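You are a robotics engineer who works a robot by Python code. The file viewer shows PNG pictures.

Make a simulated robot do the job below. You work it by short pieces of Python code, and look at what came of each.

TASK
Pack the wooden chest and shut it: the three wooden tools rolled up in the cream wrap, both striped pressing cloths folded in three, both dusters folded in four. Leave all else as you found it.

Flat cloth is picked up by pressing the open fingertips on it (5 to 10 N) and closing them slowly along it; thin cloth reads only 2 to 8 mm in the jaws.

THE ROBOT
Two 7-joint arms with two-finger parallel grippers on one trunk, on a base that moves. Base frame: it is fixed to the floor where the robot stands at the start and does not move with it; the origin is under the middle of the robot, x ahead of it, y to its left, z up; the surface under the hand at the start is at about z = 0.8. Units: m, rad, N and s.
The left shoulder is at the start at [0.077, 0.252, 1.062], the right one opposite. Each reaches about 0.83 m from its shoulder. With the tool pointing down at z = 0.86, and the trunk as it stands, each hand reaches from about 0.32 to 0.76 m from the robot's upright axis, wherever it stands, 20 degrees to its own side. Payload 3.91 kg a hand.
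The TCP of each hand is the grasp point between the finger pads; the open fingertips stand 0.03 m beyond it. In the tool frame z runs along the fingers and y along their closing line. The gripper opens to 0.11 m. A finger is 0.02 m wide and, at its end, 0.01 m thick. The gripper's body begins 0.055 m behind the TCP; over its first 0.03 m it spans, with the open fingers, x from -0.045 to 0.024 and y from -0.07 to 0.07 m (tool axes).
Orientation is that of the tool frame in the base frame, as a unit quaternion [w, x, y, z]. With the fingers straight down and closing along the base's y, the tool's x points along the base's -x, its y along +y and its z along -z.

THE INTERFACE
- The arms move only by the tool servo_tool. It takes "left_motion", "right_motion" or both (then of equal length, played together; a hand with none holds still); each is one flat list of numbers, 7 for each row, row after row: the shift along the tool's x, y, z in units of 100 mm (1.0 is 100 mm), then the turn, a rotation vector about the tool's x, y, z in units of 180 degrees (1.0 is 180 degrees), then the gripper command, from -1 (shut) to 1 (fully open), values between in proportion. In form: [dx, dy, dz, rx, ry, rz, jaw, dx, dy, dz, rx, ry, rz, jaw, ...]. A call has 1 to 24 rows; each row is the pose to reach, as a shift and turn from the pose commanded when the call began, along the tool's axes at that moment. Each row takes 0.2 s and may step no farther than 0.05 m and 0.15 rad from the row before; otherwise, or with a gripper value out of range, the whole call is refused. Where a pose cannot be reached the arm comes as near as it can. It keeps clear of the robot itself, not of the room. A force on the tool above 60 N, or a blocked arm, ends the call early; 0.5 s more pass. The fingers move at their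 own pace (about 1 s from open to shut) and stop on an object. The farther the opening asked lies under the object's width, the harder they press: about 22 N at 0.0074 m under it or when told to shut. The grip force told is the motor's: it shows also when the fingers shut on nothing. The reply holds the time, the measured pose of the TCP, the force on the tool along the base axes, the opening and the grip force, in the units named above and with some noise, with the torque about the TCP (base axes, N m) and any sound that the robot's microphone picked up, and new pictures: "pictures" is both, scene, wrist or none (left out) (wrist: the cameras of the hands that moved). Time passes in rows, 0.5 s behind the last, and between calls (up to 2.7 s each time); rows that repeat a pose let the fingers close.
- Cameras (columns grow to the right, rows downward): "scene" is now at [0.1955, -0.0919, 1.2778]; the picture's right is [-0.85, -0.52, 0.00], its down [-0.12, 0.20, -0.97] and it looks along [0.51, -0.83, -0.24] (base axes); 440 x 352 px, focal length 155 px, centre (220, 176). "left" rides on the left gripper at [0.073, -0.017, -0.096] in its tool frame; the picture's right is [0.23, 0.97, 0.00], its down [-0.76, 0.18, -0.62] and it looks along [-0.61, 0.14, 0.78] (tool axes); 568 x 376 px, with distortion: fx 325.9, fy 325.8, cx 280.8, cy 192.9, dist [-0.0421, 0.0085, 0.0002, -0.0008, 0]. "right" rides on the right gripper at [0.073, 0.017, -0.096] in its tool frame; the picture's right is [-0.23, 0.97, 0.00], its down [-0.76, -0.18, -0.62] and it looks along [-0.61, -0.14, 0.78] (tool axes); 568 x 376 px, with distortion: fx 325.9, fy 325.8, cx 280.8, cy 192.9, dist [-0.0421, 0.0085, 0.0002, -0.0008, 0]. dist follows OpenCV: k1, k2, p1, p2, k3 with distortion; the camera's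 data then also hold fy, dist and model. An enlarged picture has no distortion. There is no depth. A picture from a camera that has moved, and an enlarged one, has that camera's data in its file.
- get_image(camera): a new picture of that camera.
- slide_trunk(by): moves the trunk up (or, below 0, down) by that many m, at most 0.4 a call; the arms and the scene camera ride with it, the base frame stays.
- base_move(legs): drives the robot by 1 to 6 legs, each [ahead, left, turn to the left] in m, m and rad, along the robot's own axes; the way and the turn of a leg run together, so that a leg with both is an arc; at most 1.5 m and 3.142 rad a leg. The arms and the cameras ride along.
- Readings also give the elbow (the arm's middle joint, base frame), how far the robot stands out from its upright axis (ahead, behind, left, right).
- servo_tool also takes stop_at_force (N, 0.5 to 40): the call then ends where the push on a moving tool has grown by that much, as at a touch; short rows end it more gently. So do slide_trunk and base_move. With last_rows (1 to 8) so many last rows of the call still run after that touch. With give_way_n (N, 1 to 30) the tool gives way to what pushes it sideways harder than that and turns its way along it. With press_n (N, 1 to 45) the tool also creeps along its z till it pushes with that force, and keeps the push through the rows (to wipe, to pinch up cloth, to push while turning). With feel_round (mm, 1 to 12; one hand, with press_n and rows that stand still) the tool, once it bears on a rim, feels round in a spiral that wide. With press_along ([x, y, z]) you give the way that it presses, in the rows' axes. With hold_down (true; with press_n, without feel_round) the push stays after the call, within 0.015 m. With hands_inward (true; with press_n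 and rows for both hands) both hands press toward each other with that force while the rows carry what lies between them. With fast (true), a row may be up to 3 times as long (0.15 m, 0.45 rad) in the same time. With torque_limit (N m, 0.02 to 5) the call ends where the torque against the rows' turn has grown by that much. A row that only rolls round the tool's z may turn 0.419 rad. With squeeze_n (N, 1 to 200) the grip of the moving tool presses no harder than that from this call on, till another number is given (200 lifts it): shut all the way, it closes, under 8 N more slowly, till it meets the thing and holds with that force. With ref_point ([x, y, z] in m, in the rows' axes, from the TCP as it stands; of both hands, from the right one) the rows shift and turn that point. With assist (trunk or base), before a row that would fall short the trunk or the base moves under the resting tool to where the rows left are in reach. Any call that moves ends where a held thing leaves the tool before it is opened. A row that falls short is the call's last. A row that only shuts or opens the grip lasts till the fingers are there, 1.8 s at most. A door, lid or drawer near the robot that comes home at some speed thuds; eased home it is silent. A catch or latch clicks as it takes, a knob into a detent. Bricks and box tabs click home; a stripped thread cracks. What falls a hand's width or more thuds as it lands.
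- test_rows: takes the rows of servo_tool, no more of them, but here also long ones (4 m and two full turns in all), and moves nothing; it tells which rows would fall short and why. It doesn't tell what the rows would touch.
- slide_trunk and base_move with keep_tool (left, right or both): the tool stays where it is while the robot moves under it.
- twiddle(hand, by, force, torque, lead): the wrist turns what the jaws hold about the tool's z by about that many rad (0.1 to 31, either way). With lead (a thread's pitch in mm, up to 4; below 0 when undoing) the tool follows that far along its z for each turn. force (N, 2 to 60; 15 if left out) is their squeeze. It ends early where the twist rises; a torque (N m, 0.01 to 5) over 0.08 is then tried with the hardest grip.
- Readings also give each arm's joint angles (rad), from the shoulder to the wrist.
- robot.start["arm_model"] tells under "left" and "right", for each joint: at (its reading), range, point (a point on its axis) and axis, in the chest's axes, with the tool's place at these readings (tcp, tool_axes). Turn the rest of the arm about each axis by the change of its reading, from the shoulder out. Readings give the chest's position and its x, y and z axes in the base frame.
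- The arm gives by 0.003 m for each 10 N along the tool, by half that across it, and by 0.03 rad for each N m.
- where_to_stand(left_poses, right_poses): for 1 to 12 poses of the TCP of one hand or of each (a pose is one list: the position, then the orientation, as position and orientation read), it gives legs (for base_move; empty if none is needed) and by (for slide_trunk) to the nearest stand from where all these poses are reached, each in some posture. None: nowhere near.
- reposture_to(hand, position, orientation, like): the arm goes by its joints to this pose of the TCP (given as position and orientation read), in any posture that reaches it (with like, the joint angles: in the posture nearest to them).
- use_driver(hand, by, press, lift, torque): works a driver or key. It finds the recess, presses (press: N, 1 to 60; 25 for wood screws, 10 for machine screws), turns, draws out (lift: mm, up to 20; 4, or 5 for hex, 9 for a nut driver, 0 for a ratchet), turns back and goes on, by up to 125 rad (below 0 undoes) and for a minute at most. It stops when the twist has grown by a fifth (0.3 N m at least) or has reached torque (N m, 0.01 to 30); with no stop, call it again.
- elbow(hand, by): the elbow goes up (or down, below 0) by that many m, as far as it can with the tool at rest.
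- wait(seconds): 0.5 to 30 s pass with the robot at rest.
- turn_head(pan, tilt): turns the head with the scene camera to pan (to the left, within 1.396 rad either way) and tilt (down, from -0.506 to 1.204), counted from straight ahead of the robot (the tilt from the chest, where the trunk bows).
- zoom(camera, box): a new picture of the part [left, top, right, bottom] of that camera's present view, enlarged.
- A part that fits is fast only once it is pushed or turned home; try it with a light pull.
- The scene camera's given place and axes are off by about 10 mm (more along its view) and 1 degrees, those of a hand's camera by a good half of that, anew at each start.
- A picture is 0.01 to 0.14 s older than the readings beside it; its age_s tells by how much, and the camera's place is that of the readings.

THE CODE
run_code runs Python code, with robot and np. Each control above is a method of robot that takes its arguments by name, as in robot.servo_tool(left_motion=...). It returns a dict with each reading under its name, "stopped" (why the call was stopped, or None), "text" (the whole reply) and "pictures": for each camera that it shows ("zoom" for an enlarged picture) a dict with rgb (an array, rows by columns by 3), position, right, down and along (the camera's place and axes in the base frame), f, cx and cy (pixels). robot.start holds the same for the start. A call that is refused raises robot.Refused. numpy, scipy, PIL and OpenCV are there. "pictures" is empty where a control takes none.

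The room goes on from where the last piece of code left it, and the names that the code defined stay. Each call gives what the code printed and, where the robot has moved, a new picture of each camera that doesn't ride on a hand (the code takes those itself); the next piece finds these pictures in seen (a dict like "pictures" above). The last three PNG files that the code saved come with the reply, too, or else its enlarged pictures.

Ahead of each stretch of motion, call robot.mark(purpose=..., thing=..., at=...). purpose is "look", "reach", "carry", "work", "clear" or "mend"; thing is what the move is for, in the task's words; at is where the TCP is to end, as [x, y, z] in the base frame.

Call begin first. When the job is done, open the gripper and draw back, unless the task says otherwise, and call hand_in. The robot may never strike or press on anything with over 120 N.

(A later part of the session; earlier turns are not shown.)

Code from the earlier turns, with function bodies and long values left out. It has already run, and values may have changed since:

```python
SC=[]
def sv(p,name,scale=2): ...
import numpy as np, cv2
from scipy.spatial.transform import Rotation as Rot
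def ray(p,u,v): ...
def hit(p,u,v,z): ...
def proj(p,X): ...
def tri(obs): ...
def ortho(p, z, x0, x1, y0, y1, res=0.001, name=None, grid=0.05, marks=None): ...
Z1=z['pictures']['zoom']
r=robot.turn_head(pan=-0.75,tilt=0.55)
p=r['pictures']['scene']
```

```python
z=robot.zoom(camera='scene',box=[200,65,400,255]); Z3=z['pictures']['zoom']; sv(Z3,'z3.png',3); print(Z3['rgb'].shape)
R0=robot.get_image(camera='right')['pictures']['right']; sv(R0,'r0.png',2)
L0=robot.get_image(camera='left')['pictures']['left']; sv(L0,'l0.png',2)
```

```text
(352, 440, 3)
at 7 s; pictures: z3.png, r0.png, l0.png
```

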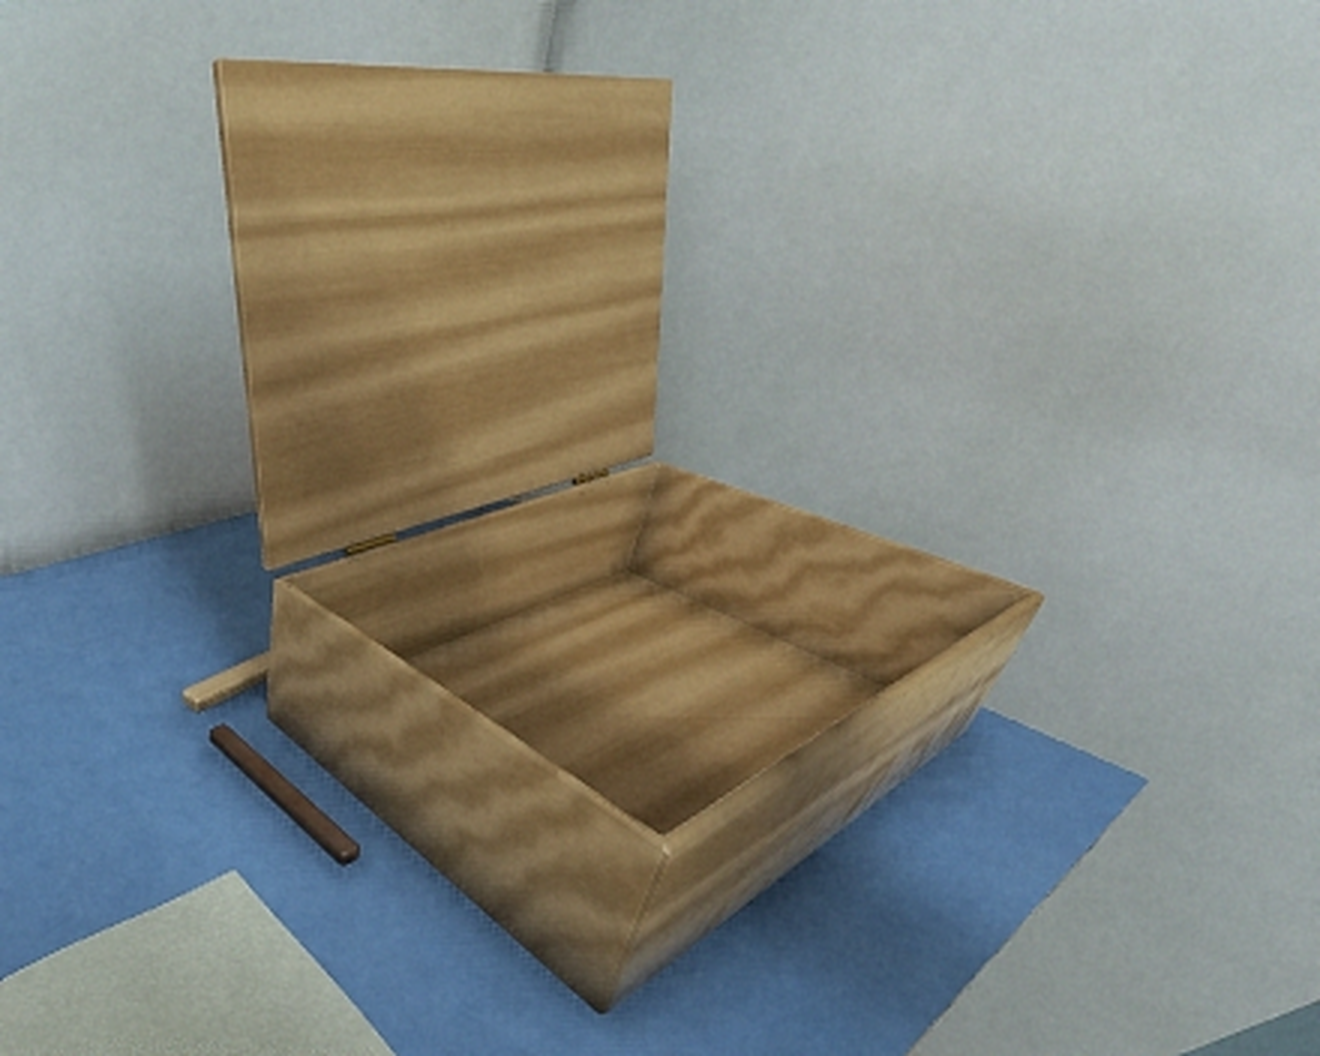

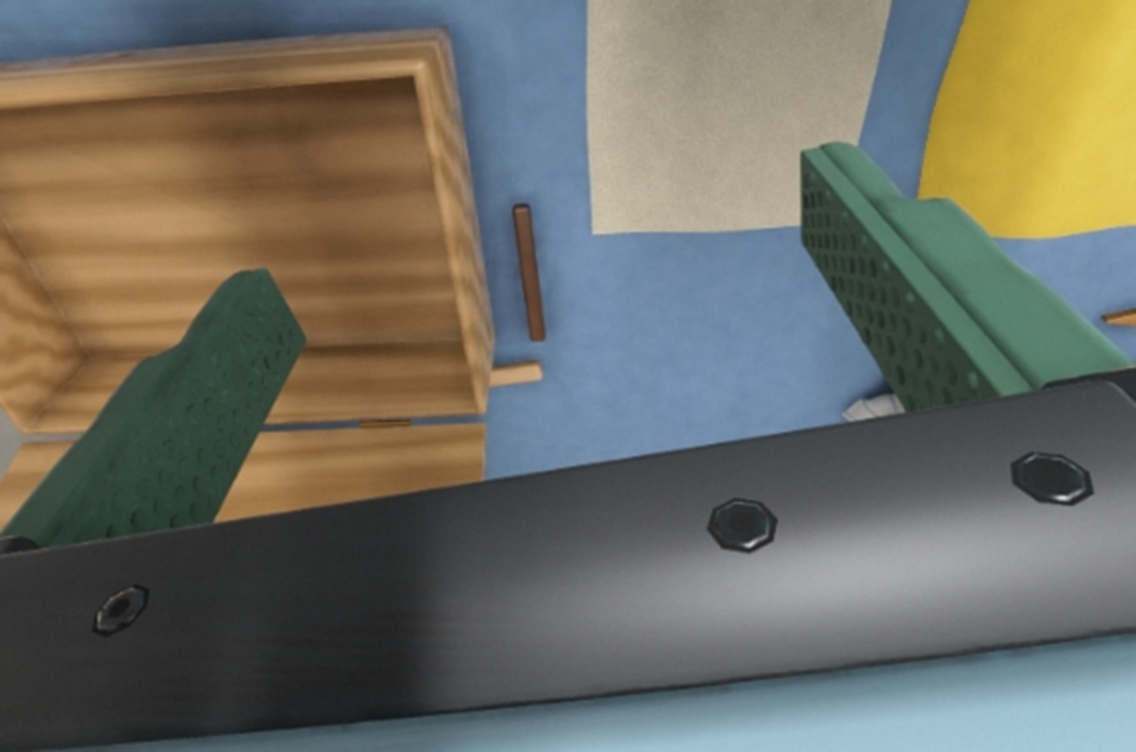

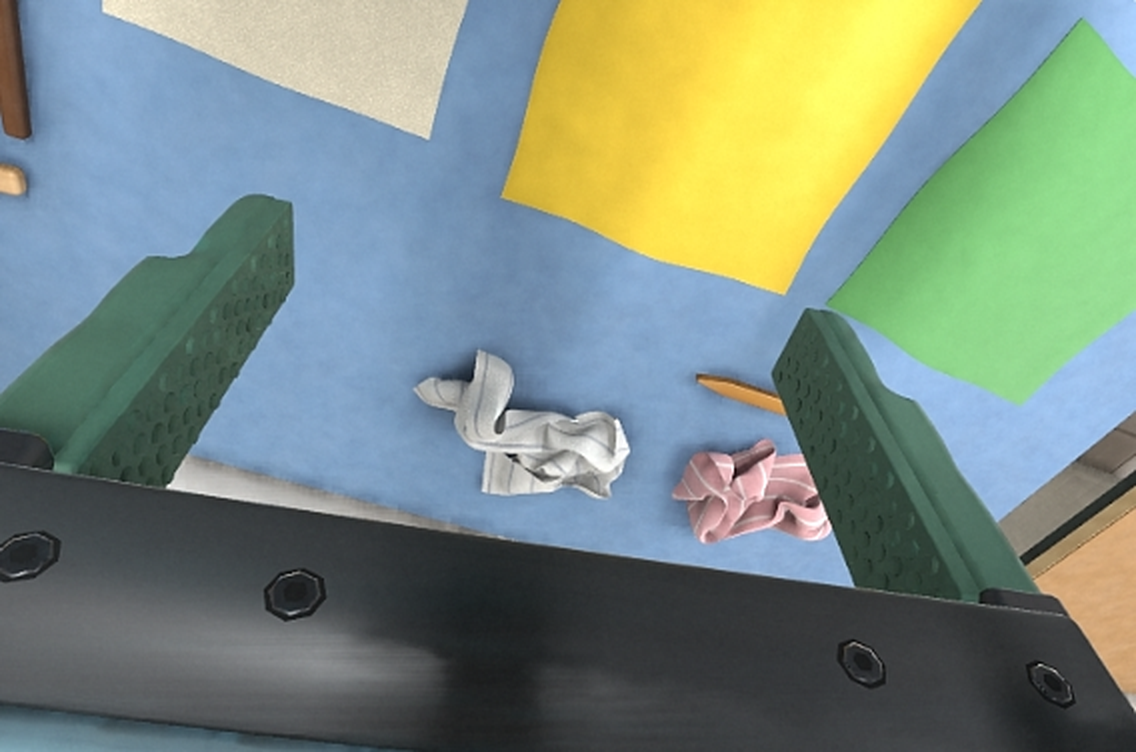

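```python
S1=SC[1]; S4=SC[4]
def T3(name,obs):
    X,e=tri(obs); print(name,np.round(X,4),np.round(e,4)); return X
T3('creamFR',[(L0,52,6),(R0,296.5,117.5)])
T3('creamFR',[(L0,52,6),(R0,296.5,117.5),(Z3,236/3,871/3),(S1,1009/3,657/3)])
T3('creamFL',[(L0,215,69.5),(S1,255,619/3),(S4,152,257)])
T3('yFR',[(L0,251,98.5),(S1,701/3,592/3)])
T3('yFL',[(L0,392.5,147.5),(S1,469/3,567/3)])
T3('gFR',[(L0,413.5,151.5),(S1,433/3,565/3)])
T3('gFL',[(L0,510.5,202.5),(S1,241/3,526/3)])
T3('otip',[(L0,349,189),(R0,552,159.5)])
T3('dark far',[(L0,9,68),(R0,269,170)])
for nm,p,u,v in [('creamFR L',L0,52,6),('R',R0,296.5,117.5),('Z3',Z3,236/3,871/3),('S1',S1,1009/3,657/3),('creamFL L',L0,215,69.5),('S1',S1,255,619/3),('S4',S4,152,257),('yFR L',L0,251,98.5),('S1',S1,701/3,592/3),('gFL L',L0,510.5,202.5),('S1',S1,241/3,526/3)]:
    print(nm,hit(p,u,v,0.8).round(3))
T3('chest top NL',[(R0,425/2,58/2),(Z3,667/3,850/3)])
T3('chest top FL',[(R0,487/2,413/2),(Z3,277/3,582/3)])
T3('chest top FR',[(R0,20/2,433/2),(Z3,659/3,463/3)])
T3('chest bot NL',[(R0,447/2,30/2),(Z3,603/3,1014/3)])
T3('chest floor FR',[(R0,84/2,357/2),(Z3,627/3,570/3)])
```

```text
creamFR [ 0.5123 -0.3526  0.7818] [0.005 0.005]
creamFR [ 0.5013 -0.3517  0.8019] [0.0128 0.0041 0.0036 0.0099]
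creamFL [ 0.5456 -0.1052  0.8064] [0.0097 0.011  0.0039]
yFR [ 0.5794 -0.0394  0.8145] [0.0083 0.0083]
yFL [0.6099 0.2311 0.8224] [0.0049 0.0049]
gFR [0.6043 0.2681 0.8315] [0.0042 0.0042]
gFL [0.6657 0.5247 0.8362] [0.0001 0.0001]
otip [0.7382 0.2055 0.794 ] [0.0014 0.0014]
dark far [ 0.6272 -0.4417  0.7848] [0.0049 0.0049]
creamFR L [ 0.512 -0.345  0.8  ]
R [ 0.498 -0.35   0.8  ]
Z3 [ 0.499 -0.353  0.8  ]
S1 [ 0.501 -0.365  0.8  ]
creamFL L [ 0.553 -0.097  0.8  ]
S1 [ 0.549 -0.118  0.8  ]
S4 [ 0.546 -0.103  0.8  ]
yFR L [ 0.588 -0.032  0.8  ]
S1 [ 0.589 -0.049  0.8  ]
gFL L [0.688 0.565 0.8  ]
S1 [0.706 0.573 0.8  ]
chest top NL [ 0.2796 -0.4245  0.9373] [0.001 0.001]
chest top FL [ 0.5885 -0.4787  0.9375] [0.0012 0.0012]
chest top FR [ 0.5167 -0.9718  0.9192] [0.0013 0.0013]
chest bot NL [ 0.2835 -0.4305  0.8026] [0.0014 0.0014]
chest floor FR [ 0.5147 -0.9708  0.7937] [0.002 0.002]
at 7 s; pictures: none, as the robot has not moved
```

```python
# table edge
e1=hit(S1,0,818/3,0.8); e2=hit(S1,955/3,1056/3,0.8); e3=hit(Z3,1147/3,779/3,0.8); e4=hit(Z3,912/3,1056/3,0.8); e5=hit(S1,363/3,378/3,0.8); e6=hit(S1,1165/3,456/3,0.8)
for e in (e1,e2,e3,e4,e5,e6): print(e.round(3))
for a,b in ((e1,e2),(e1,e3),(e4,e3),(e5,e6)): d=a-b; print(np.degrees(np.arctan2(-d[0],d[1])))
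lib2=r'''
TH=np.radians(-10.3)
RT=Rot.from_euler('z',TH)
def W(u,v,z=None):
    if z is None: return RT.apply([u,v,0])[:2]
    return RT.apply([u,v,z])
def Tb(p):
    p=np.array(p,float)
    return RT.inv().apply(p)
R_DOWN=Rot.from_matrix(np.array([[-1,0,0],[0,1,0],[0,0,-1.]]).T)
def ori(yaw=0,lean=0,ldir=0):
    """table frame: yaw of hand (deg, 0= closing along v, camera toward robot); lean (deg) of the hand's body toward direction ldir (deg from u)"""
    a=np.radians(ldir); ax=np.array([-np.sin(a),np.cos(a),0])
    return RT*Rot.from_rotvec(ax*np.radians(lean))*Rot.from_euler('z',np.radians(yaw))*R_DOWN
def q2R(q): return Rot.from_quat([q[1],q[2],q[3],q[0]])
def R2q(R):
    x,y,z,w=R.as_quat(); return [float(w),float(x),float(y),float(z)]
def pose7(p,R): return [float(a) for a in p]+R2q(R)
def tip2tcp(tip,R): return np.array(tip)-R.apply([0,0,0.03])
'''
open('lib2.py','w').write(lib2); exec(lib2)
for nm,P in [('e1',e1),('e2',e2),('e3',e3),('e5',e5),('e6',e6),('chestNL',[0.2835,-0.4305,0.8]),('chestFL',[0.5885,-0.4787,0.93]),('chestFR',[0.5167,-0.9718,.92])]: print(nm,Tb(P).round(3))
for nm,(u,v) in dict(cFL=(765,619),cFR=(1009,657),cNL=(757,921),cNR=(1160,1017),yFL=(469,567),yFR=(701,592),yNL=(302,836),yNR=(668,899),gFL=(241,526),gFR=(433,565),gNR=(205,823),o1=(412,495),o2=(528,508)).items(): print(nm,Tb(hit(S1,u/3,v/3,0.802)).round(3))
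def wts(**k):
    r=robot.where_to_stand(**k); print({a:b for a,b in r.items() if a not in('text','pictures')})
wts(left_poses=[pose7(W(0.705,0.41,0.835),ori(-90))])
wts(left_poses=[pose7(W(0.80,0.41,0.835),ori(-90))])
wts(left_poses=[pose7(W(0.725,-0.33,0.835),ori(-90,25,90))])
wts(right_poses=[pose7(W(0.725,-0.33,0.835),ori(90,35,90))])
```

```text
[0.354 0.533 0.8  ]
[ 0.226 -0.179  0.8  ]
[ 0.093 -0.921  0.8  ]
[ 0.157 -0.531  0.8  ]
[1.173 0.627 0.8  ]
[ 0.876 -0.83   0.8  ]
-10.16902085250178
-10.143094104397232
-9.295068682692722
-11.503068202785096
e1 [0.252 0.588 0.8  ]
e2 [ 0.254 -0.136  0.8  ]
e3 [ 0.256 -0.89   0.8  ]
e5 [1.042 0.826 0.8  ]
e6 [ 1.01 -0.66  0.8 ]
chestNL [ 0.356 -0.373  0.8  ]
chestFL [ 0.665 -0.366  0.93 ]
chestFR [ 0.682 -0.864  0.92 ]
cFL [ 0.56  -0.018  0.802]
cFR [ 0.556 -0.268  0.802]
cNL [ 0.296 -0.016  0.802]
cNR [ 0.294 -0.266  0.802]
yFL [0.575 0.345 0.802]
yFR [0.586 0.057 0.802]
yNL [0.285 0.337 0.802]
yNR [0.297 0.048 0.802]
gFL [0.59  0.687 0.802]
gFR [0.57  0.391 0.802]
gNR [0.279 0.42  0.802]
o1 [0.694 0.497 0.802]
o2 [0.696 0.317 0.802]
{'stopped': None, 'legs': [[0.15, 0.0, 0.0], [0.0, 0.0, -0.262]], 'by': 0.0}
{'stopped': None, 'legs': [[0.225, 0.15, 0.0], [0.0, 0.0, -0.262]], 'by': 0.0}
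{'stopped': None, 'legs': [[0.15, -0.3, 0.0], [0.0, 0.0, -0.262]], 'by': 0.0}
{'stopped': None, 'legs': [[0.075, 0.0, 0.0]], 'by': -0.1}
at 7 s; pictures: scene
```

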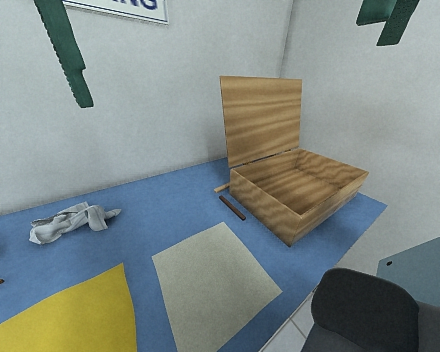

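```python
lib3=r'''
from scipy.optimize import least_squares
from scipy.interpolate import PchipInterpolator
from scipy.spatial.transform import Slerp
AM=robot.start['arm_model']
ST={}
def upd(r):
    for k,v in r.items():
        if k not in('pictures',): ST[k]=v
    return r
def fk(h,q,chest=None):
    m=AM[h]; R=np.eye(3); t=np.zeros(3); pts=[]
    for i in range(7):
        a=np.array(m['axis'][i]); a=a/np.linalg.norm(a); p=np.array(m['point'][i])
        pts.append(R@p+t)
        Ri=Rot.from_rotvec(a*(q[i]-m['at'][i])).as_matrix()
        t=R@(p-Ri@p)+t; R=R@Ri
    tcp=R@np.array(m['tcp'])+t; Rt=R@np.array(m['tool_axes']).T
    cp,ca=chest if chest else (np.array(ST['chest position']),np.array(ST['chest axes']).T)
    return ca@tcp+cp, Rot.from_matrix(ca@Rt), np.array([ca@p+cp for p in pts])
def chest_at(u,v,dh=0.0,z=1.0725,bow=0.5635,x=0.0619):
    Rb=RT*Rot.from_euler('z',dh)
    return W(u,v,z)+Rb.apply([x,0,0]), (Rb*Rot.from_euler('y',bow)).as_matrix()
def ik(h,p,R,q0,chest=None,w=0.002):
    rg=np.array(AM[h]['range']); q0=np.clip(q0,rg[:,0]+1e-3,rg[:,1]-1e-3)
    def f(q):
        a,b,_=fk(h,q,chest)
        return np.r_[a-p,0.2*(b*R.inv()).as_rotvec(),w*(q-q0)]
    s=least_squares(f,q0,bounds=(rg[:,0],rg[:,1]))
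    return s.x,np.linalg.norm(s.fun[:6])
def cur(h): return np.array(ST[h+'_position'],float), q2R(ST[h+'_orientation'])
JAW={'left':0.11,'right':0.11}
def jcmd(o): return float(np.clip(o/0.055-1,-1,1))
def sample(start,wps,vmax=0.042,wmax=0.13,n=None,ease=True,corner=None):
    """start=(p,R,jaw); wps=list of (p,R,jaw); smooth path; returns function of s in 0..1 and needed rows"""
    P=np.array([start[0]]+[w[0] for w in wps]); Rs=Rot.concatenate([start[1]]+[w[1] for w in wps]); J=np.array([start[2]]+[w[2] for w in wps])
    d=[max(np.linalg.norm(P[i+1]-P[i])/vmax,(Rs[i+1]*Rs[i].inv()).magnitude()/wmax,abs(J[i+1]-J[i])/0.03,1e-3) for i in range(len(wps))]
    return P,Rs,J,np.array(d)
def plan(paths,vmax=0.042,wmax=0.13,n=None,linear=False):
    """paths: {hand:[(p,R,jaw),...]} world frame. Hands with equal number of waypoints are kept in step."""
    S={h:sample(cur(h)+(JAW[h],),w,vmax,wmax) for h,w in paths.items()}
    ds=[s[3] for s in S.values()]
    if len(set(len(d) for d in ds))==1:
        dm=np.max(ds,0); S={h:s[:3]+(dm,) for h,s in S.items()}
    N=n or int(np.ceil(max(s[3].sum() for s in S.values())))
    N=max(N,1)
    while True:
        out={}; ok=True
        for h,(P,Rs,J,d) in S.items():
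            t=np.r_[0,np.cumsum(d)]/d.sum(); s=np.arange(1,N+1)/N; s[-1]=1; t[-1]=1
            pp=np.stack([np.interp(s,t,P[:,k]) for k in range(3)],1) if (linear or len(t)==2) else RT.apply(PchipInterpolator(t,RT.inv().apply(P))(s))
            rr=Slerp(t,Rs)(s); jj=np.interp(s,t,J)
            pa=np.vstack([P[:1],pp]); ra=Rot.concatenate([Rs[0],rr])
            if np.linalg.norm(np.diff(pa,axis=0),axis=1).max()>0.0485 or (ra[1:]*ra[:-1].inv()).magnitude().max()>0.144: ok=False
            out[h]=[(pp[i],rr[i],jj[i]) for i in range(N)]
        if ok: return out
        N+=1
def rows(h,seq,ref=None):
    p0,R0_=ref or cur(h); o=[]
    for p,R,j in seq:
        o+=list(R0_.inv().apply(p-p0)*10)+list((R0_.inv()*R).as_rotvec()/np.pi)+[jcmd(j)]
    return [float(a) for a in o]
def brief(r,hs=('left','right')):
    s='t=%.1f '%r.get('t',-1)
    for h in hs:
        p,R=cur(h); s+='\n %s T%s z^%s open %.4f grip %.1f F%s q%s elbowT%s'%(h,Tb(p).round(4),RT.inv().apply(R.apply([0,0,1])).round(2),ST[h+'_opening'],ST[h+'_finger_force'],RT.inv().apply(ST[h+'_ft_force']).round(1),np.round(ST[h+'_joint angles'],2),Tb(ST[h+'_elbow']).round(2))
    print(s)
    if r.get('stopped'): print(' STOPPED:',r['stopped'])
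    known=('t:','left_','right_','trunk travel','robot x','stands out','chest ','head pan')
    for l in r['text'].split('\n'):
        if l.strip() and not l.startswith(known): print('  >',l)
def play(seqs,quiet=False,**kw):
    N=len(next(iter(seqs.values()))); k=int(np.ceil(N/24)); b=np.linspace(0,N,k+1).round().astype(int)
    for i in range(k):
        a={h+'_motion':rows(h,s[b[i]:b[i+1]]) for h,s in seqs.items()}
        r=upd(robot.servo_tool(**a,**kw))
        for h,s in seqs.items(): JAW[h]=s[b[i+1]-1][2]
        err=max(np.linalg.norm(cur(h)[0]-s[b[i+1]-1][0]) for h,s in seqs.items())
        if r.get('stopped') or (err>0.015 and i<k-1): break
    if not quiet: brief(r,list(seqs)); print(' rows',N,'err %.4f'%err)
    return r
def go(paths,vmax=0.042,wmax=0.13,n=None,linear=False,**kw): return play(plan(paths,vmax,wmax,n,linear),**kw)
def test(paths,**kw):
    seqs=plan(paths,**kw); N=len(next(iter(seqs.values()))); idx=np.unique(np.linspace(0,N-1,min(N,24)).round().astype(int))
    r=robot.test_rows(**{h+'_motion':rows(h,[s[i] for i in idx]) for h,s in seqs.items()})
    print('N',N,r['text']); return r
def wp(u,v,ztip,R,j):
    """waypoint by fingertip centre in table frame"""
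    return (tip2tcp(W(u,v,ztip),R),R,j)
def tipT(h):
    p,R=cur(h); return Tb(p+R.apply([0,0,0.03]))
def mark(purpose,thing,p): robot.mark(purpose=purpose,thing=thing,at=[float(a) for a in p])
def orthoT(p,z,u0,u1,v0,v1,res=0.001,name=None,grid=0.05,marks=None):
    q=dict(p)
    for k in('position','right','down','along'): q[k]=RT.inv().apply(np.array(p[k],float))
    return ortho(q,z,u0,u1,v0,v1,res,name,grid,marks)
def hitT(p,u,v,z): return Tb(hit(p,u,v,z))
'''
open('lib3.py','w').write(lib3); exec(lib3)
upd(robot.start); upd(r)
for h in ('left','right'):
    a,b,pts=fk(h,ST[h+'_joint angles']); print(a,R2q(b)); print(pts.round(3))
# posture families for a plain downward pose
rng=np.random.default_rng(0)
for h,tg,R in [('left',W(0.5,0.2,0.9),ori(0)),('left',W(0.62,0.3,0.84),ori(-90)),('right',W(0.5,-0.2,0.9),ori(0))]:
    rg=np.array(AM[h]['range']); sol=[]
    for i in range(14):
        q,e=ik(h,tg,R,rng.uniform(rg[:,0],rg[:,1]))
        if e<1e-3: sol.append(q)
    print(h)
    for q in sorted(sol,key=lambda q:q[0]): print(q.round(2),Tb(fk(h,q)[2][3]).round(2))
```

```text
[ 0.43237868 -0.01345586  1.2429327 ] [0.0003265340929285313, -0.0002528609921546999, 0.9999979221158124, -0.001996296787127851]
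[[ 0.077  0.182  1.062]
 [ 0.077  0.252  1.062]
 [ 0.152  0.256  1.128]
 [ 0.324  0.237  1.287]
 [ 0.372  0.167  1.345]
 [ 0.432 -0.013  1.433]
 [ 0.432 -0.013  1.378]]
[ 0.27305558 -0.33203704  1.31188722] [0.006036674584034368, 0.0023313102716336896, 0.9999786445827579, 0.0009131981242801201]
[[ 0.077 -0.182  1.062]
 [ 0.077 -0.252  1.062]
 [ 0.053 -0.307  1.142]
 [ 0.022 -0.424  1.343]
 [ 0.098 -0.406  1.411]
 [ 0.271 -0.332  1.502]
 [ 0.271 -0.332  1.447]]
left
[ 1.79  0.38 -1.01  1.67  1.26 -2.01  0.95] [0.31 0.41 0.97]
[ 1.79  0.38 -1.01  1.67  1.26 -2.01  0.95] [0.31 0.41 0.97]
[ 1.93  0.44 -1.21  1.67 -1.73  1.85 -2.15] [0.31 0.43 1.01]
[ 2.34  0.48 -1.76  1.67 -1.4   1.46 -2.15] [0.31 0.44 1.12]
[ 2.37  0.47 -1.8   1.67 -1.37  1.43 -2.16] [0.31 0.44 1.13]
left
[ 1.63  0.04 -0.34  1.   -2.79  2.01  1.68] [0.33 0.32 0.93]
[ 1.63  0.05 -0.35  1.    0.36 -2.01 -1.46] [0.33 0.32 0.93]
[ 1.68 -0.4   0.58  1.    2.4   1.91  1.16] [0.34 0.2  0.95]
[ 2.47 -0.4   2.55  0.99  0.77  1.13  1.15] [0.35 0.2  1.14]
[ 2.48 -0.4   2.56  1.    0.77  1.13  1.15] [0.35 0.2  1.14]
[ 2.48  0.15 -2.57  1.   -0.67  1.09  1.82] [0.34 0.35 1.15]
right
[-1.15  2.09  1.84  2.06  1.57 -1.73  1.18] [ 0.36 -0.47  1.04]
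[-0.03  2.57  0.32  2.06 -0.95  0.84 -2.25] [ 0.33 -0.37  1.28]
[-0.03  2.57  0.32  2.06  2.19 -0.84  0.9 ] [ 0.33 -0.37  1.28]
[-0.03  2.57  0.32  2.06 -0.95  0.84 -2.24] [ 0.33 -0.37  1.28]
[ 1.79  1.01 -1.06  2.06  1.51 -1.84  1.18] [ 0.36 -0.46  1.01]
[ 1.93  1.04 -1.23  2.06  1.55 -1.76  1.18] [ 0.36 -0.47  1.03]
[ 2.53  1.03 -1.96  2.06 -1.42  1.44 -1.98] [ 0.35 -0.47  1.13]
at 7 s; pictures: none, as the robot has not moved
```

```python
Z4=robot.zoom(camera='right',box=[205,95,335,205])['pictures']['zoom']; sv(Z4,'z4.png',2)
Z5=robot.zoom(camera='scene',box=[200,170,270,226])['pictures']['zoom']; sv(Z5,'z5.png',2.5)
Z6=robot.zoom(camera='left',box=[330,165,430,235])['pictures']['zoom']; sv(Z6,'z6.png',2)
```

```text
at 7 s; pictures: z4.png, z5.png, z6.png
```

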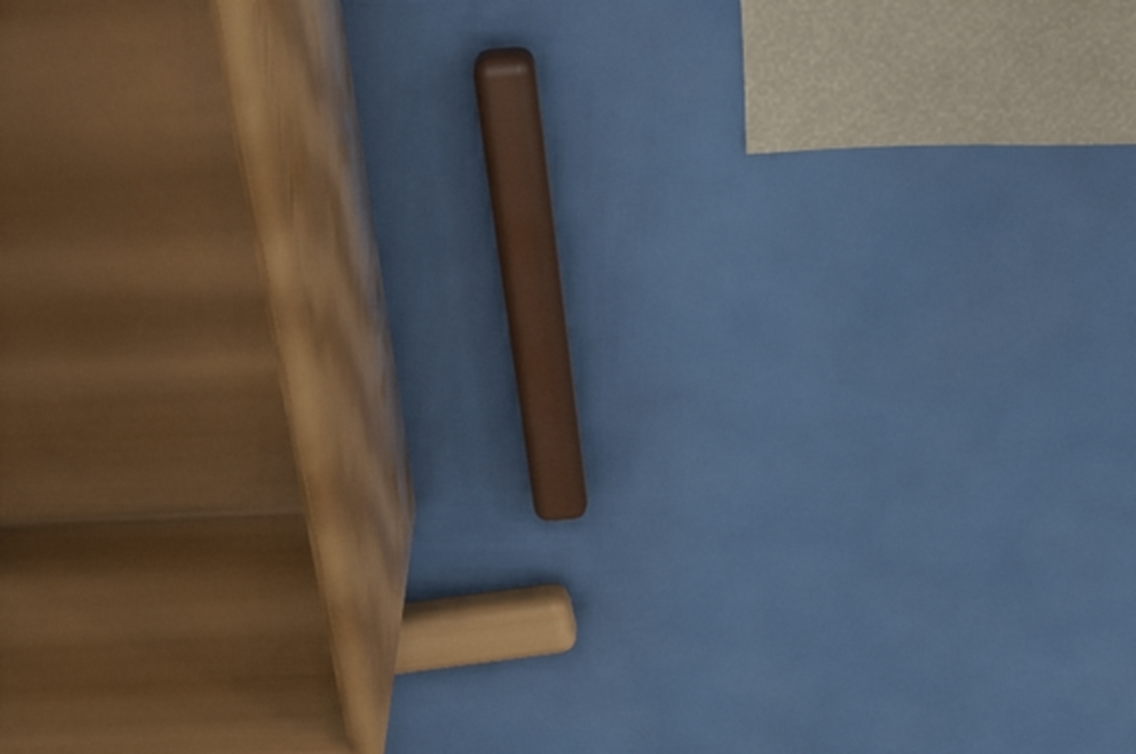

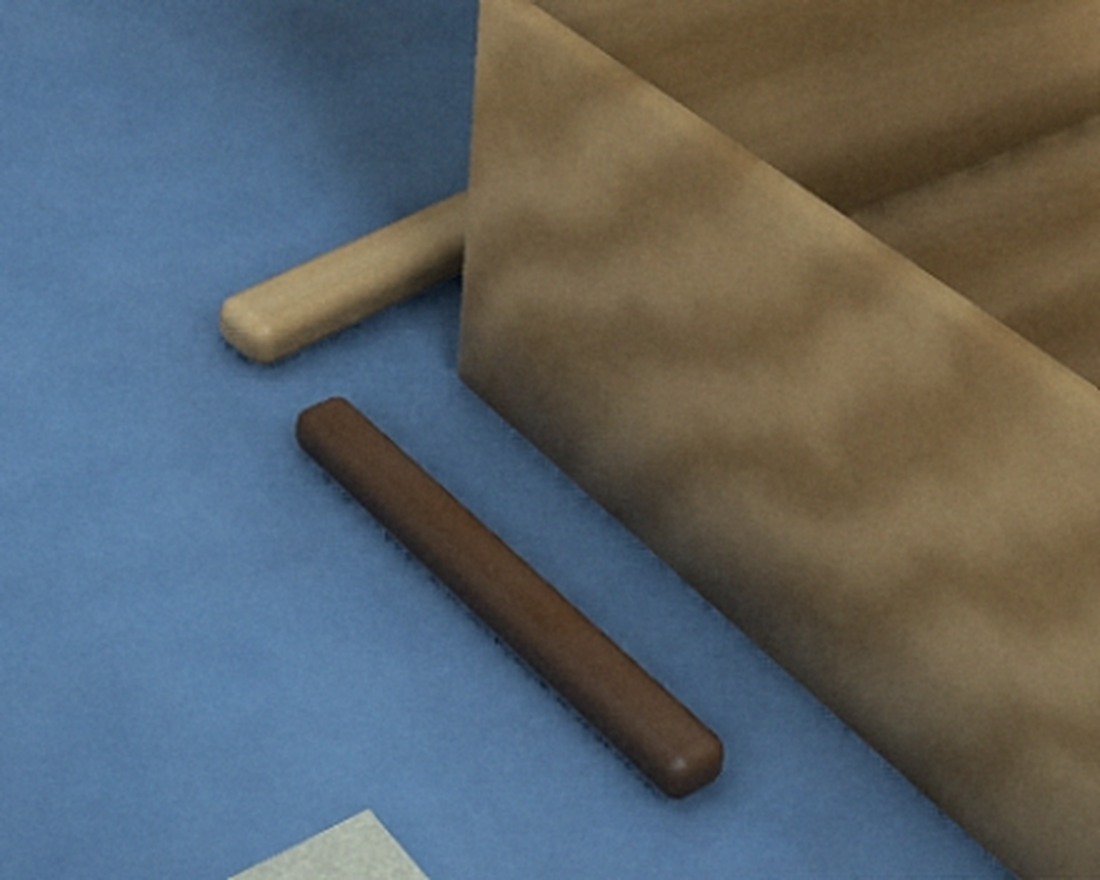

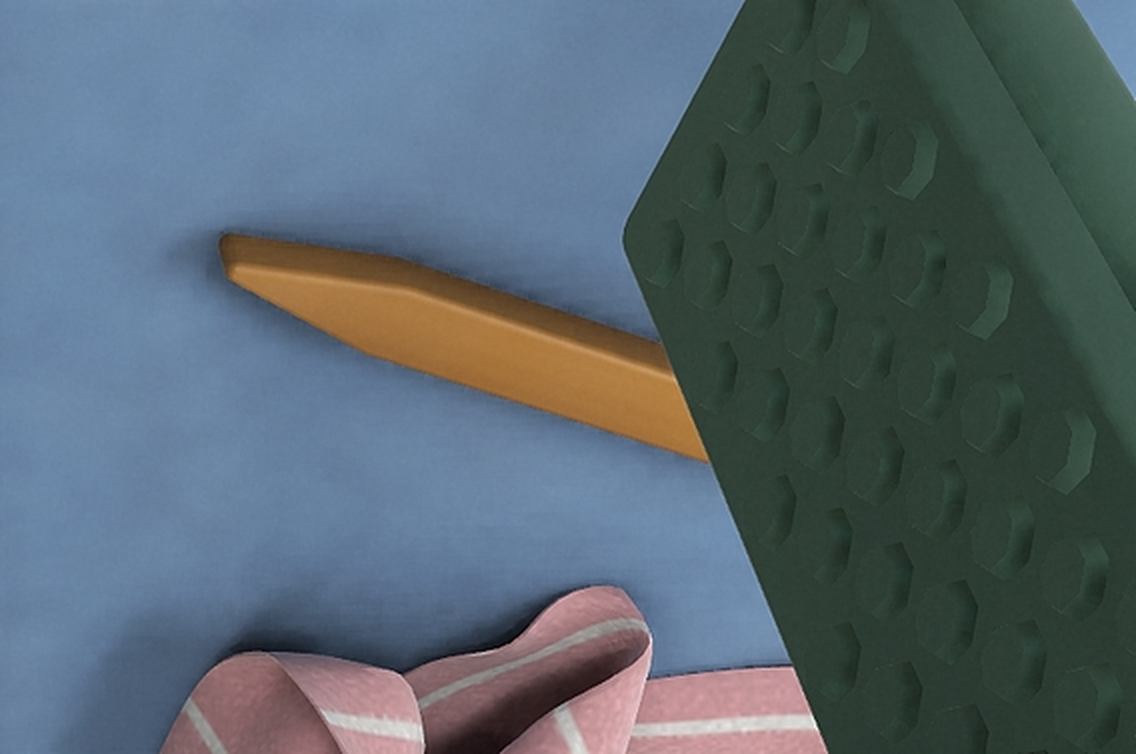

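```python
def H(p,u,v,z,s=2,nm=''):
    x=hitT(p,u/s,v/s,z); print(nm,x.round(4)); return x
print('dark (Z4)')
for u,v,z in [(475,70,.807),(535,62,.807),(533,505,.807),(587,500,.807),(504,48,.802),(560,520,.81)]: H(Z4,u,v,z)
print('wall bottom'); H(Z4,341,0,.8); H(Z4,415,515,.8)
print('pale'); 
for u,v,z in [(577,625,.807),(560,585,.802),(560,654,.81),(405,601,.802),(396,674,.81)]: H(Z4,u,v,z)
print('Z5')
for u,v,z in [(460,376,.8),(1012,880,.8),(680,798,.801),(682,762,.811),(720,740,.81),(340,398,.811),(297,420,.808),(267,363,.801),(264,328,.811),(225,300,.81),(466,192,.811),(463,270,.801)]: H(Z5,u,v,z,2.5)
print('orange')
for u,v,z in [(225,235,.8),(232,272,.812),(400,259,.8),(408,290,.812),(370,353,.812),(707,462,.812),(677,376,.812),(663,344,.8)]: H(Z6,u,v,z)
for u,v,z in [(113,437,.812),(125,420,.812),(118,447,.8),(380,457,.812),(381,470,.8)]: H(Z1,u,v,z)
print('lid')
# lid top corners: intersect with plane v = const
for u,v,vv in [(216,60,-0.366),(222,60,-0.366),(672,80,-0.86),(268,570,-0.366),(277,582,-0.366),(667,850,-0.368),(268,716,-.366)]:
    o,d=ray(Z3,u/3,v/3); o=Tb(o); d=RT.inv().apply(d); print((o+d*(vv-o[1])/d[1]).round(3))
H(Z3,1044,596,0.93,3,'NR top'); H(Z3,659,463,0.93,3,'FR top'); H(Z3,667,850,0.93,3,'NL top');H(Z3,277,582,0.93,3,'FL top'); H(Z3,603,1014,.8,3,'NL bot'); H(Z3,268,716,.8,3,'FL bot')
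```

```text
dark (Z4)
 [ 0.5185 -0.333   0.807 ]
 [ 0.517  -0.3156  0.807 ]
 [ 0.6704 -0.329   0.807 ]
 [ 0.6694 -0.3111  0.807 ]
 [ 0.5145 -0.3245  0.802 ]
 [ 0.6748 -0.3203  0.81  ]
wall bottom
 [ 0.4986 -0.3695  0.8   ]
 [ 0.6772 -0.3694  0.8   ]
pale
 [ 0.7213 -0.318   0.807 ]
 [ 0.7076 -0.323   0.802 ]
 [ 0.7314 -0.3246  0.81  ]
 [ 0.7115 -0.3767  0.802 ]
 [ 0.7371 -0.3823  0.81  ]
Z5
 [ 0.6781 -0.3727  0.8   ]
 [ 0.4581 -0.371   0.8   ]
 [ 0.5174 -0.322   0.801 ]
 [ 0.5191 -0.323   0.811 ]
 [ 0.5202 -0.3358  0.81  ]
 [ 0.677  -0.3297  0.811 ]
 [ 0.6784 -0.3161  0.808 ]
 [ 0.7129 -0.3274  0.801 ]
 [ 0.7166 -0.3288  0.811 ]
 [ 0.736  -0.3269  0.81  ]
 [ 0.7432 -0.4212  0.811 ]
 [ 0.72   -0.4038  0.801 ]
orange
 [0.6829 0.327  0.8   ]
 [0.6829 0.3263 0.812 ]
 [0.6743 0.3615 0.8   ]
 [0.6731 0.3597 0.812 ]
 [0.6895 0.3616 0.812 ]
 [0.6866 0.4389 0.812 ]
 [0.6702 0.4201 0.812 ]
 [0.6715 0.4214 0.8   ]
 [0.682  0.4883 0.812 ]
 [0.6996 0.4908 0.812 ]
 [0.6862 0.4922 0.8   ]
 [0.6933 0.3134 0.812 ]
 [0.6946 0.3157 0.8   ]
lid
[ 0.747 -0.366  1.261]
[ 0.74  -0.366  1.261]
[ 0.764 -0.86   1.253]
[ 0.675 -0.366  0.942]
[ 0.663 -0.366  0.937]
[ 0.352 -0.368  0.937]
[ 0.668 -0.366  0.81 ]
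NR top [ 0.3546 -0.8331  0.93  ]
FR top [ 0.6652 -0.8355  0.93  ]
NL top [ 0.3551 -0.3756  0.93  ]
FL top [ 0.6735 -0.3737  0.93  ]
NL bot [ 0.3553 -0.375   0.8   ]
FL bot [ 0.6781 -0.3738  0.8   ]
at 7 s; pictures: none, as the robot has not moved
```

```python
p=SC[0]
def onx(p,u,v,x):
    o,d=ray(p,u/3,v/3); return o+d*(x-o[0])/d[0]
tcp=np.array([0.4323,-0.0129,1.2428])
for nm,u,v,x in [('Ltip in near',600,487,.4223),('Ltip out near',576,487,.4223),('Rtip in near',905,492,.4223),('Rtip out near',930,490,.4223),('Rtip in far',883,484,.4423),('black L low',590,220,.408),('black R low',993,212,.408),('black L up',588,118,.408),('black R up',1002,123,.408),('blue L top',583,0,.408),('blue R top',1023,0,.408),('carrier L',546,250,.42),('carrier R',1008,250,.42),('step L',560,405,.4223),('step R',962,410,.4223)]:
    print(nm,(onx(p,u,v,x)-tcp).round(4))
sv(robot.start['pictures']['scene'],'st.png',3)
```

```text
Ltip in near [-0.01    0.0361 -0.0247]
Ltip out near [-0.01    0.0455 -0.0247]
Rtip in near [-0.01   -0.0838 -0.0267]
Rtip out near [-0.01   -0.0935 -0.0259]
Rtip in far [ 0.01   -0.0845 -0.0287]
black L low [-0.0243  0.0335  0.0615]
black R low [-0.0243 -0.0865  0.0636]
black L up [-0.0243  0.0328  0.086 ]
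black R up [-0.0243 -0.0837  0.0849]
blue L top [-0.0243  0.0328  0.1109]
blue R top [-0.0243 -0.0826  0.111 ]
carrier L [-0.0123  0.0499  0.0559]
carrier R [-0.0123 -0.1013  0.056 ]
step L [-0.01    0.0495  0.0065]
step R [-0.01   -0.0992  0.0047]
at 7 s; pictures: st.png
```

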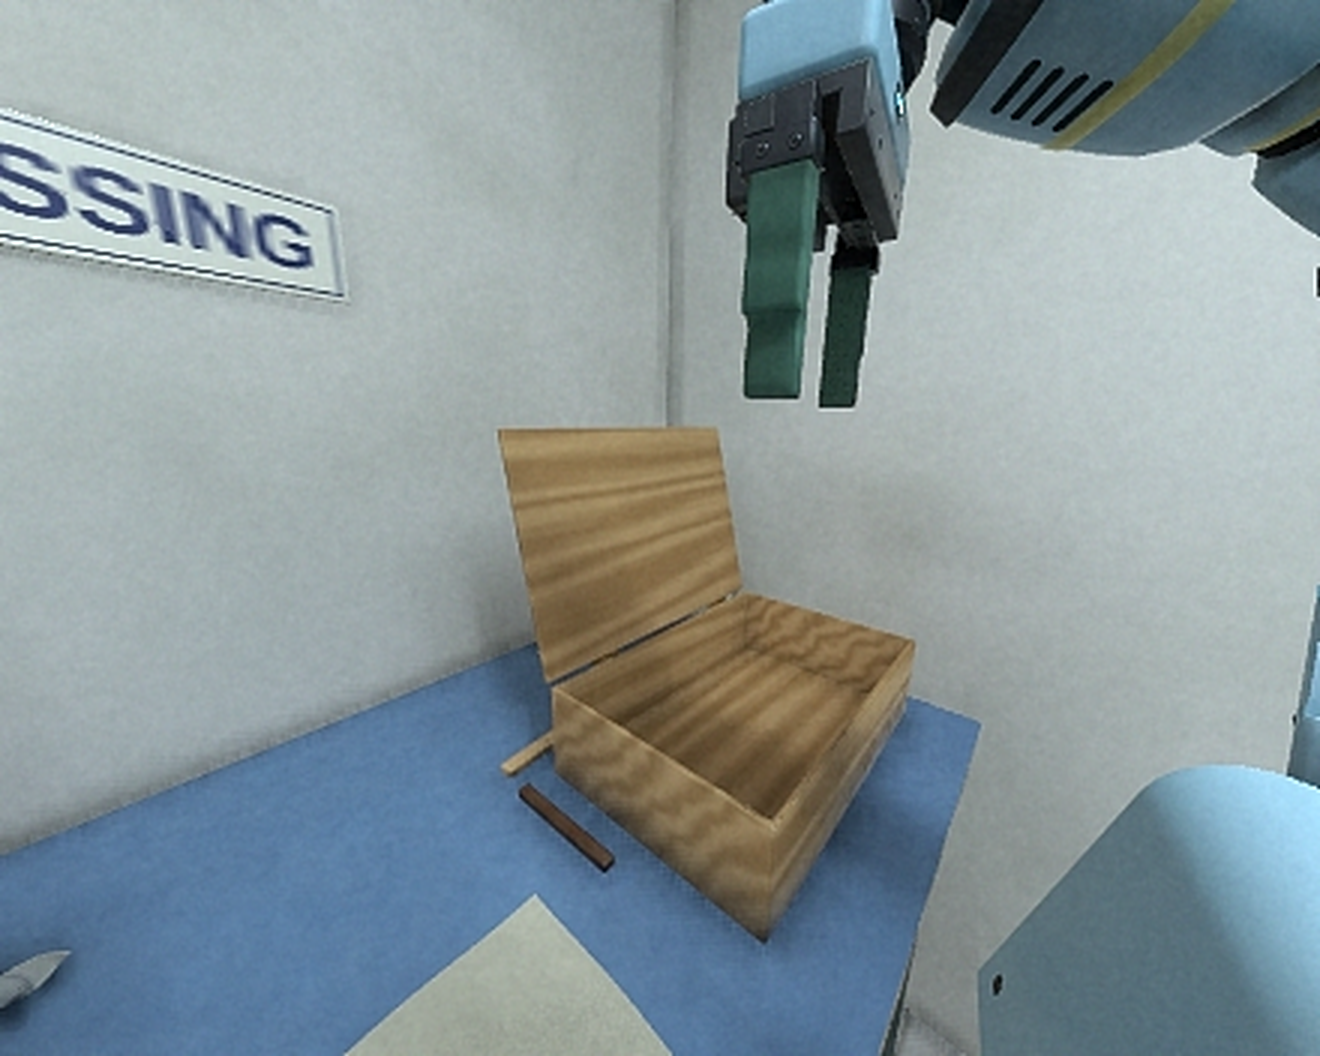

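```python
lib4=r'''
CAL={'scene':np.zeros(6),'left':np.zeros(6),'right':np.zeros(6)}
def corr(p,cam,c=None):
    c=CAL[cam] if c is None else c
    A=np.array([p['right'],p['down'],p['along']],float).T
    q=dict(p); B=A@Rot.from_rotvec(c[3:]).as_matrix()
    q['position']=np.array(p['position'],float)+A@c[:3]; q['right'],q['down'],q['along']=B.T
    return q
def bundle(OBS,LM,KNOWN,zplane=(),z0=0.8,zsig=0.01,verbose=True):
    names=list(LM); cams=['scene','left','right']
    x0=np.r_[np.concatenate([CAL[c] for c in cams]),z0,np.concatenate([LM[n] for n in names])]
    def f(x,det=False):
        C={c:x[6*i:6*i+6] for i,c in enumerate(cams)}; L={n:x[19+3*i:22+3*i] for i,n in enumerate(names)}
        r=[]; D=[]
        for cam,p,n,u,v,sg in OBS:
            X=L[n] if n in L else KNOWN[n]
            e=(proj(corr(p,cam,C[cam]),X)[0]-[u,v]); r+=list(e/sg); D.append((cam,n,e.round(1)))
        if det: return D
        r+=list(C['scene']/([.010,.010,.015]+[.0175]*3))+list(C['left']/([.006]*3+[.010]*3))+list(C['right']/([.006]*3+[.010]*3))
        r+=[(L[n][2]-x[18]-dz)/0.001 for n,dz in zplane]+[(x[18]-z0)/zsig]
        return np.array(r)
    s=least_squares(f,x0,loss='soft_l1',x_scale=0.01)
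    x=s.x
    for i,c in enumerate(cams): CAL[c]=x[6*i:6*i+6]; print(c,(CAL[c][:3]*1000).round(1),np.degrees(CAL[c][3:]).round(2))
    print('z',x[18].round(4),'cost',s.cost)
    for i,n in enumerate(names): LM[n]=x[19+3*i:22+3*i]
    if verbose:
        for d in f(x,True):
            if np.abs(d[2]).max()>1.0: print(d)
    return x[18]
'''
open('lib4.py','w').write(lib4); exec(lib4)
S0=SC[0]; SS=robot.start['pictures']['scene']
KNOWN={}
for h in('left','right'):
    p,R=cur(h)
    for sx in(1,-1):
        for sy in(1,-1):
            KNOWN['%s%+d%+d'%(h,sx,sy)]=p+R.apply([0.01*sx,0.055*sy,0.03])
            KNOWN['%so%+d%+d'%(h,sx,sy)]=p+R.apply([0.01*sx,0.064*sy,0.03])
OBS=[]
def add(cam,p,s,sg,**k):
    for n,(u,v) in k.items(): OBS.append((cam,p,n,u/s,v/s,sg))
add('scene',S0,3,0.6,cFL=(779,884),cFR=(1079,939),yFR=(704,844),yFL=(440,810),gFR=(401,806),gFL=(205,754))
add('scene',S1,3,0.6,cFL=(765,619),cFR=(1009,657),cNL=(757,921),cNR=(1160,1017),yFL=(469,567),yFR=(701,592),yNL=(302,836),yNR=(668,899),gFL=(241,526),gFR=(433,565),gNR=(205,823))
add('scene',S4,3,0.6,cFL=(456,771),cFR=(669,665),cNR=(848,874),yFR=(369,789))
add('scene',SS,3,0.6,cFR=(535,894))
add('scene',Z3,3,1.0,cFR=(236,871),kFL=(268,716),kNL=(603,1014))
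add('right',Z4,2,3.0,cFR=(747,154),kFL=(415,515))
add('right',R0,2,1.5,kNL=(447,30))
add('left',L0,2,0.8,cFR=(104,12),cFL=(430,139),yFR=(502,197),yFL=(785,295),gFR=(827,303),gFL=(1021,405),gNR=(1083,17))
for n,u,v in [('left+1-1',291,201),('left-1-1',294,275),('left+1+1',806,309),('left-1+1',772,372)]: OBS.append(('left',L0,n,u/2,v/2,3))
for n,u,v in [('right+1-1',266,268),('right-1-1',306,342),('right+1+1',802,152),('right-1+1',802,243)]: OBS.append(('right',R0,n,u/2,v/2,3))
for n,u,v in [('left+1+1',600,488),('left+1-1',905,492),('left-1-1',883,484),('lefto+1-1',930,491),('lefto+1+1',575,488)]: OBS.append(('scene',S0,n,u/3,v/3,3))
for n,u,v in [('righto-1+1',745,397),('righto+1+1',799,398),('right-1-1',819,406),('right+1-1',853,407)]: OBS.append(('scene',SS,n,u/3,v/3,2.5))
LM={}
for cam,p,n,u,v,sg in OBS:
    if n not in KNOWN and n not in LM: LM[n]=hit(p,u,v,0.8)
ZP=[(n,0.001 if n[0]!='k' else 0) for n in LM]
zt=bundle(OBS,LM,KNOWN,ZP)
for n in LM: print(n,Tb(LM[n]).round(4))
```

```text
scene [-18.3   2.3  14. ] [-0.   0.2 -1.1]
left [3.3 0.9 1.6] [ 0.24 -0.46  0.13]
right [ 5.2  5.4 10.4] [-0.15  0.3  -0.02]
z 0.802 cost 19.262462462586452
('scene', 'gFL', array([ 1.2, -0.4]))
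('left', 'left+1-1', array([ 3. , -1.2]))
('left', 'left-1-1', array([2.5, 4.5]))
('left', 'left+1+1', array([-0.6, -2.5]))
('left', 'left-1+1', array([-1.9,  0.8]))
('right', 'right-1-1', array([1.3, 0.6]))
('scene', 'left+1+1', array([-2.2,  1. ]))
('scene', 'left+1-1', array([-3.7,  1.1]))
('scene', 'left-1-1', array([-4.1, -0.8]))
('scene', 'lefto+1-1', array([-3.9,  1.6]))
('scene', 'lefto+1+1', array([-2.1,  0.8]))
('scene', 'righto-1+1', array([ 3.5, -2.1]))
('scene', 'righto+1+1', array([ 3.3, -2.4]))
('scene', 'right-1-1', array([ 2.9, -1.3]))
('scene', 'right+1-1', array([ 3.7, -1.5]))
cFL [5.588e-01 6.000e-04 8.030e-01]
cFR [ 0.5619 -0.2475  0.803 ]
yFR [0.5824 0.0721 0.803 ]
yFL [0.5655 0.3507 0.8029]
gFR [0.5587 0.3931 0.8032]
gFL [0.5753 0.6691 0.8029]
cNL [ 3.017e-01 -6.000e-04  8.030e-01]
cNR [ 0.3035 -0.2485  0.8029]
yNL [0.2861 0.3391 0.803 ]
yNR [0.3018 0.0614 0.803 ]
gNR [0.2792 0.4166 0.8031]
kFL [ 0.6857 -0.3601  0.802 ]
kNL [ 0.37   -0.3652  0.8021]
at 7 s; pictures: none, as the robot has not moved
```

```python
ZT=0.802
Z6c=corr(Z6,'left'); Z1c=corr(Z1,'scene')
H(Z6c,232,272,ZT+.012,2,'tip'); H(Z6c,707,462,ZT+.012,2);H(Z6c,677,376,ZT+.012,2); H(Z1c,113,437,ZT+.012);H(Z1c,125,420,ZT+.012);H(Z1c,380,457,ZT+.012)
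path={'left':[wp(0.58,0.40,0.96,ori(-90),0.05)]}
test(path)
q=np.array(ST['left_joint angles'])
for p_,R_,j in plan(path)['left'][::2]:
    q,e=ik('left',p_,R_,q); print(q.round(2),round(e,4),Tb(fk('left',q)[2][3]).round(2))
```

```text
tip [0.6811 0.3219 0.814 ]
 [0.685  0.4328 0.814 ]
 [0.6689 0.4144 0.814 ]
 [0.6637 0.4856 0.814 ]
 [0.6805 0.4881 0.814 ]
 [0.6792 0.3205 0.814 ]
N 14 every row is in reach
[ 2.81  0.12 -1.42  1.18  2.15 -1.99  1.12] 0.0 [0.28 0.32 1.27]
[ 2.71  0.24 -1.42  1.29  2.07 -1.97  0.82] 0.0 [0.29 0.36 1.25]
[ 2.62  0.35 -1.43  1.35  1.98 -1.95  0.5 ] 0.0 [0.29 0.4  1.22]
[ 2.54  0.44 -1.44  1.37  1.89 -1.93  0.15] 0.0 [0.29 0.43 1.19]
[ 2.47  0.51 -1.46  1.35  1.81 -1.9  -0.23] 0.0 [0.29 0.45 1.17]
[ 2.41  0.56 -1.49  1.29  1.73 -1.85 -0.62] 0.0 [0.28 0.46 1.14]
[ 2.35  0.59 -1.51  1.17  1.67 -1.8  -1.03] 0.0 [0.28 0.47 1.13]
at 7 s; pictures: scene
```

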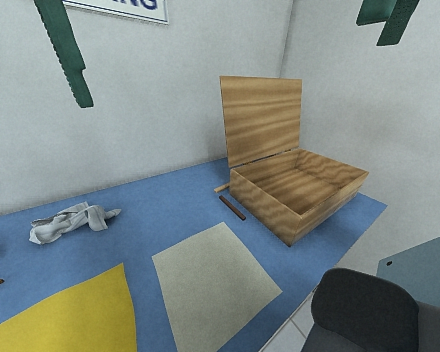

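```python
mark('reach','orange wooden tool',path['left'][-1][0])
r=go(path,pictures='wrist')
L1=r['pictures']['left']; sv(L1,'l1.png',2); print(ST['stands out'],ST['chest position'])
```

```text
t=10.1 
 left T[0.5801 0.4006 0.99  ] z^[ 0.  0. -1.] open 0.0500 grip 0.0 F[-2.9 -0.5  4.2] q[ 2.36  0.59 -1.61  1.09  1.7  -1.73 -1.25] elbowT[0.28 0.47 1.13]
  > left joints allow a turn about the tool's z of: [1.745, -4.189]
 rows 14 err 0.0006
[0.7, 0.31, 0.47, 0.5] [0.0603, -0.0002, 1.0724]
at 10 s; pictures: scene, l1.png
```

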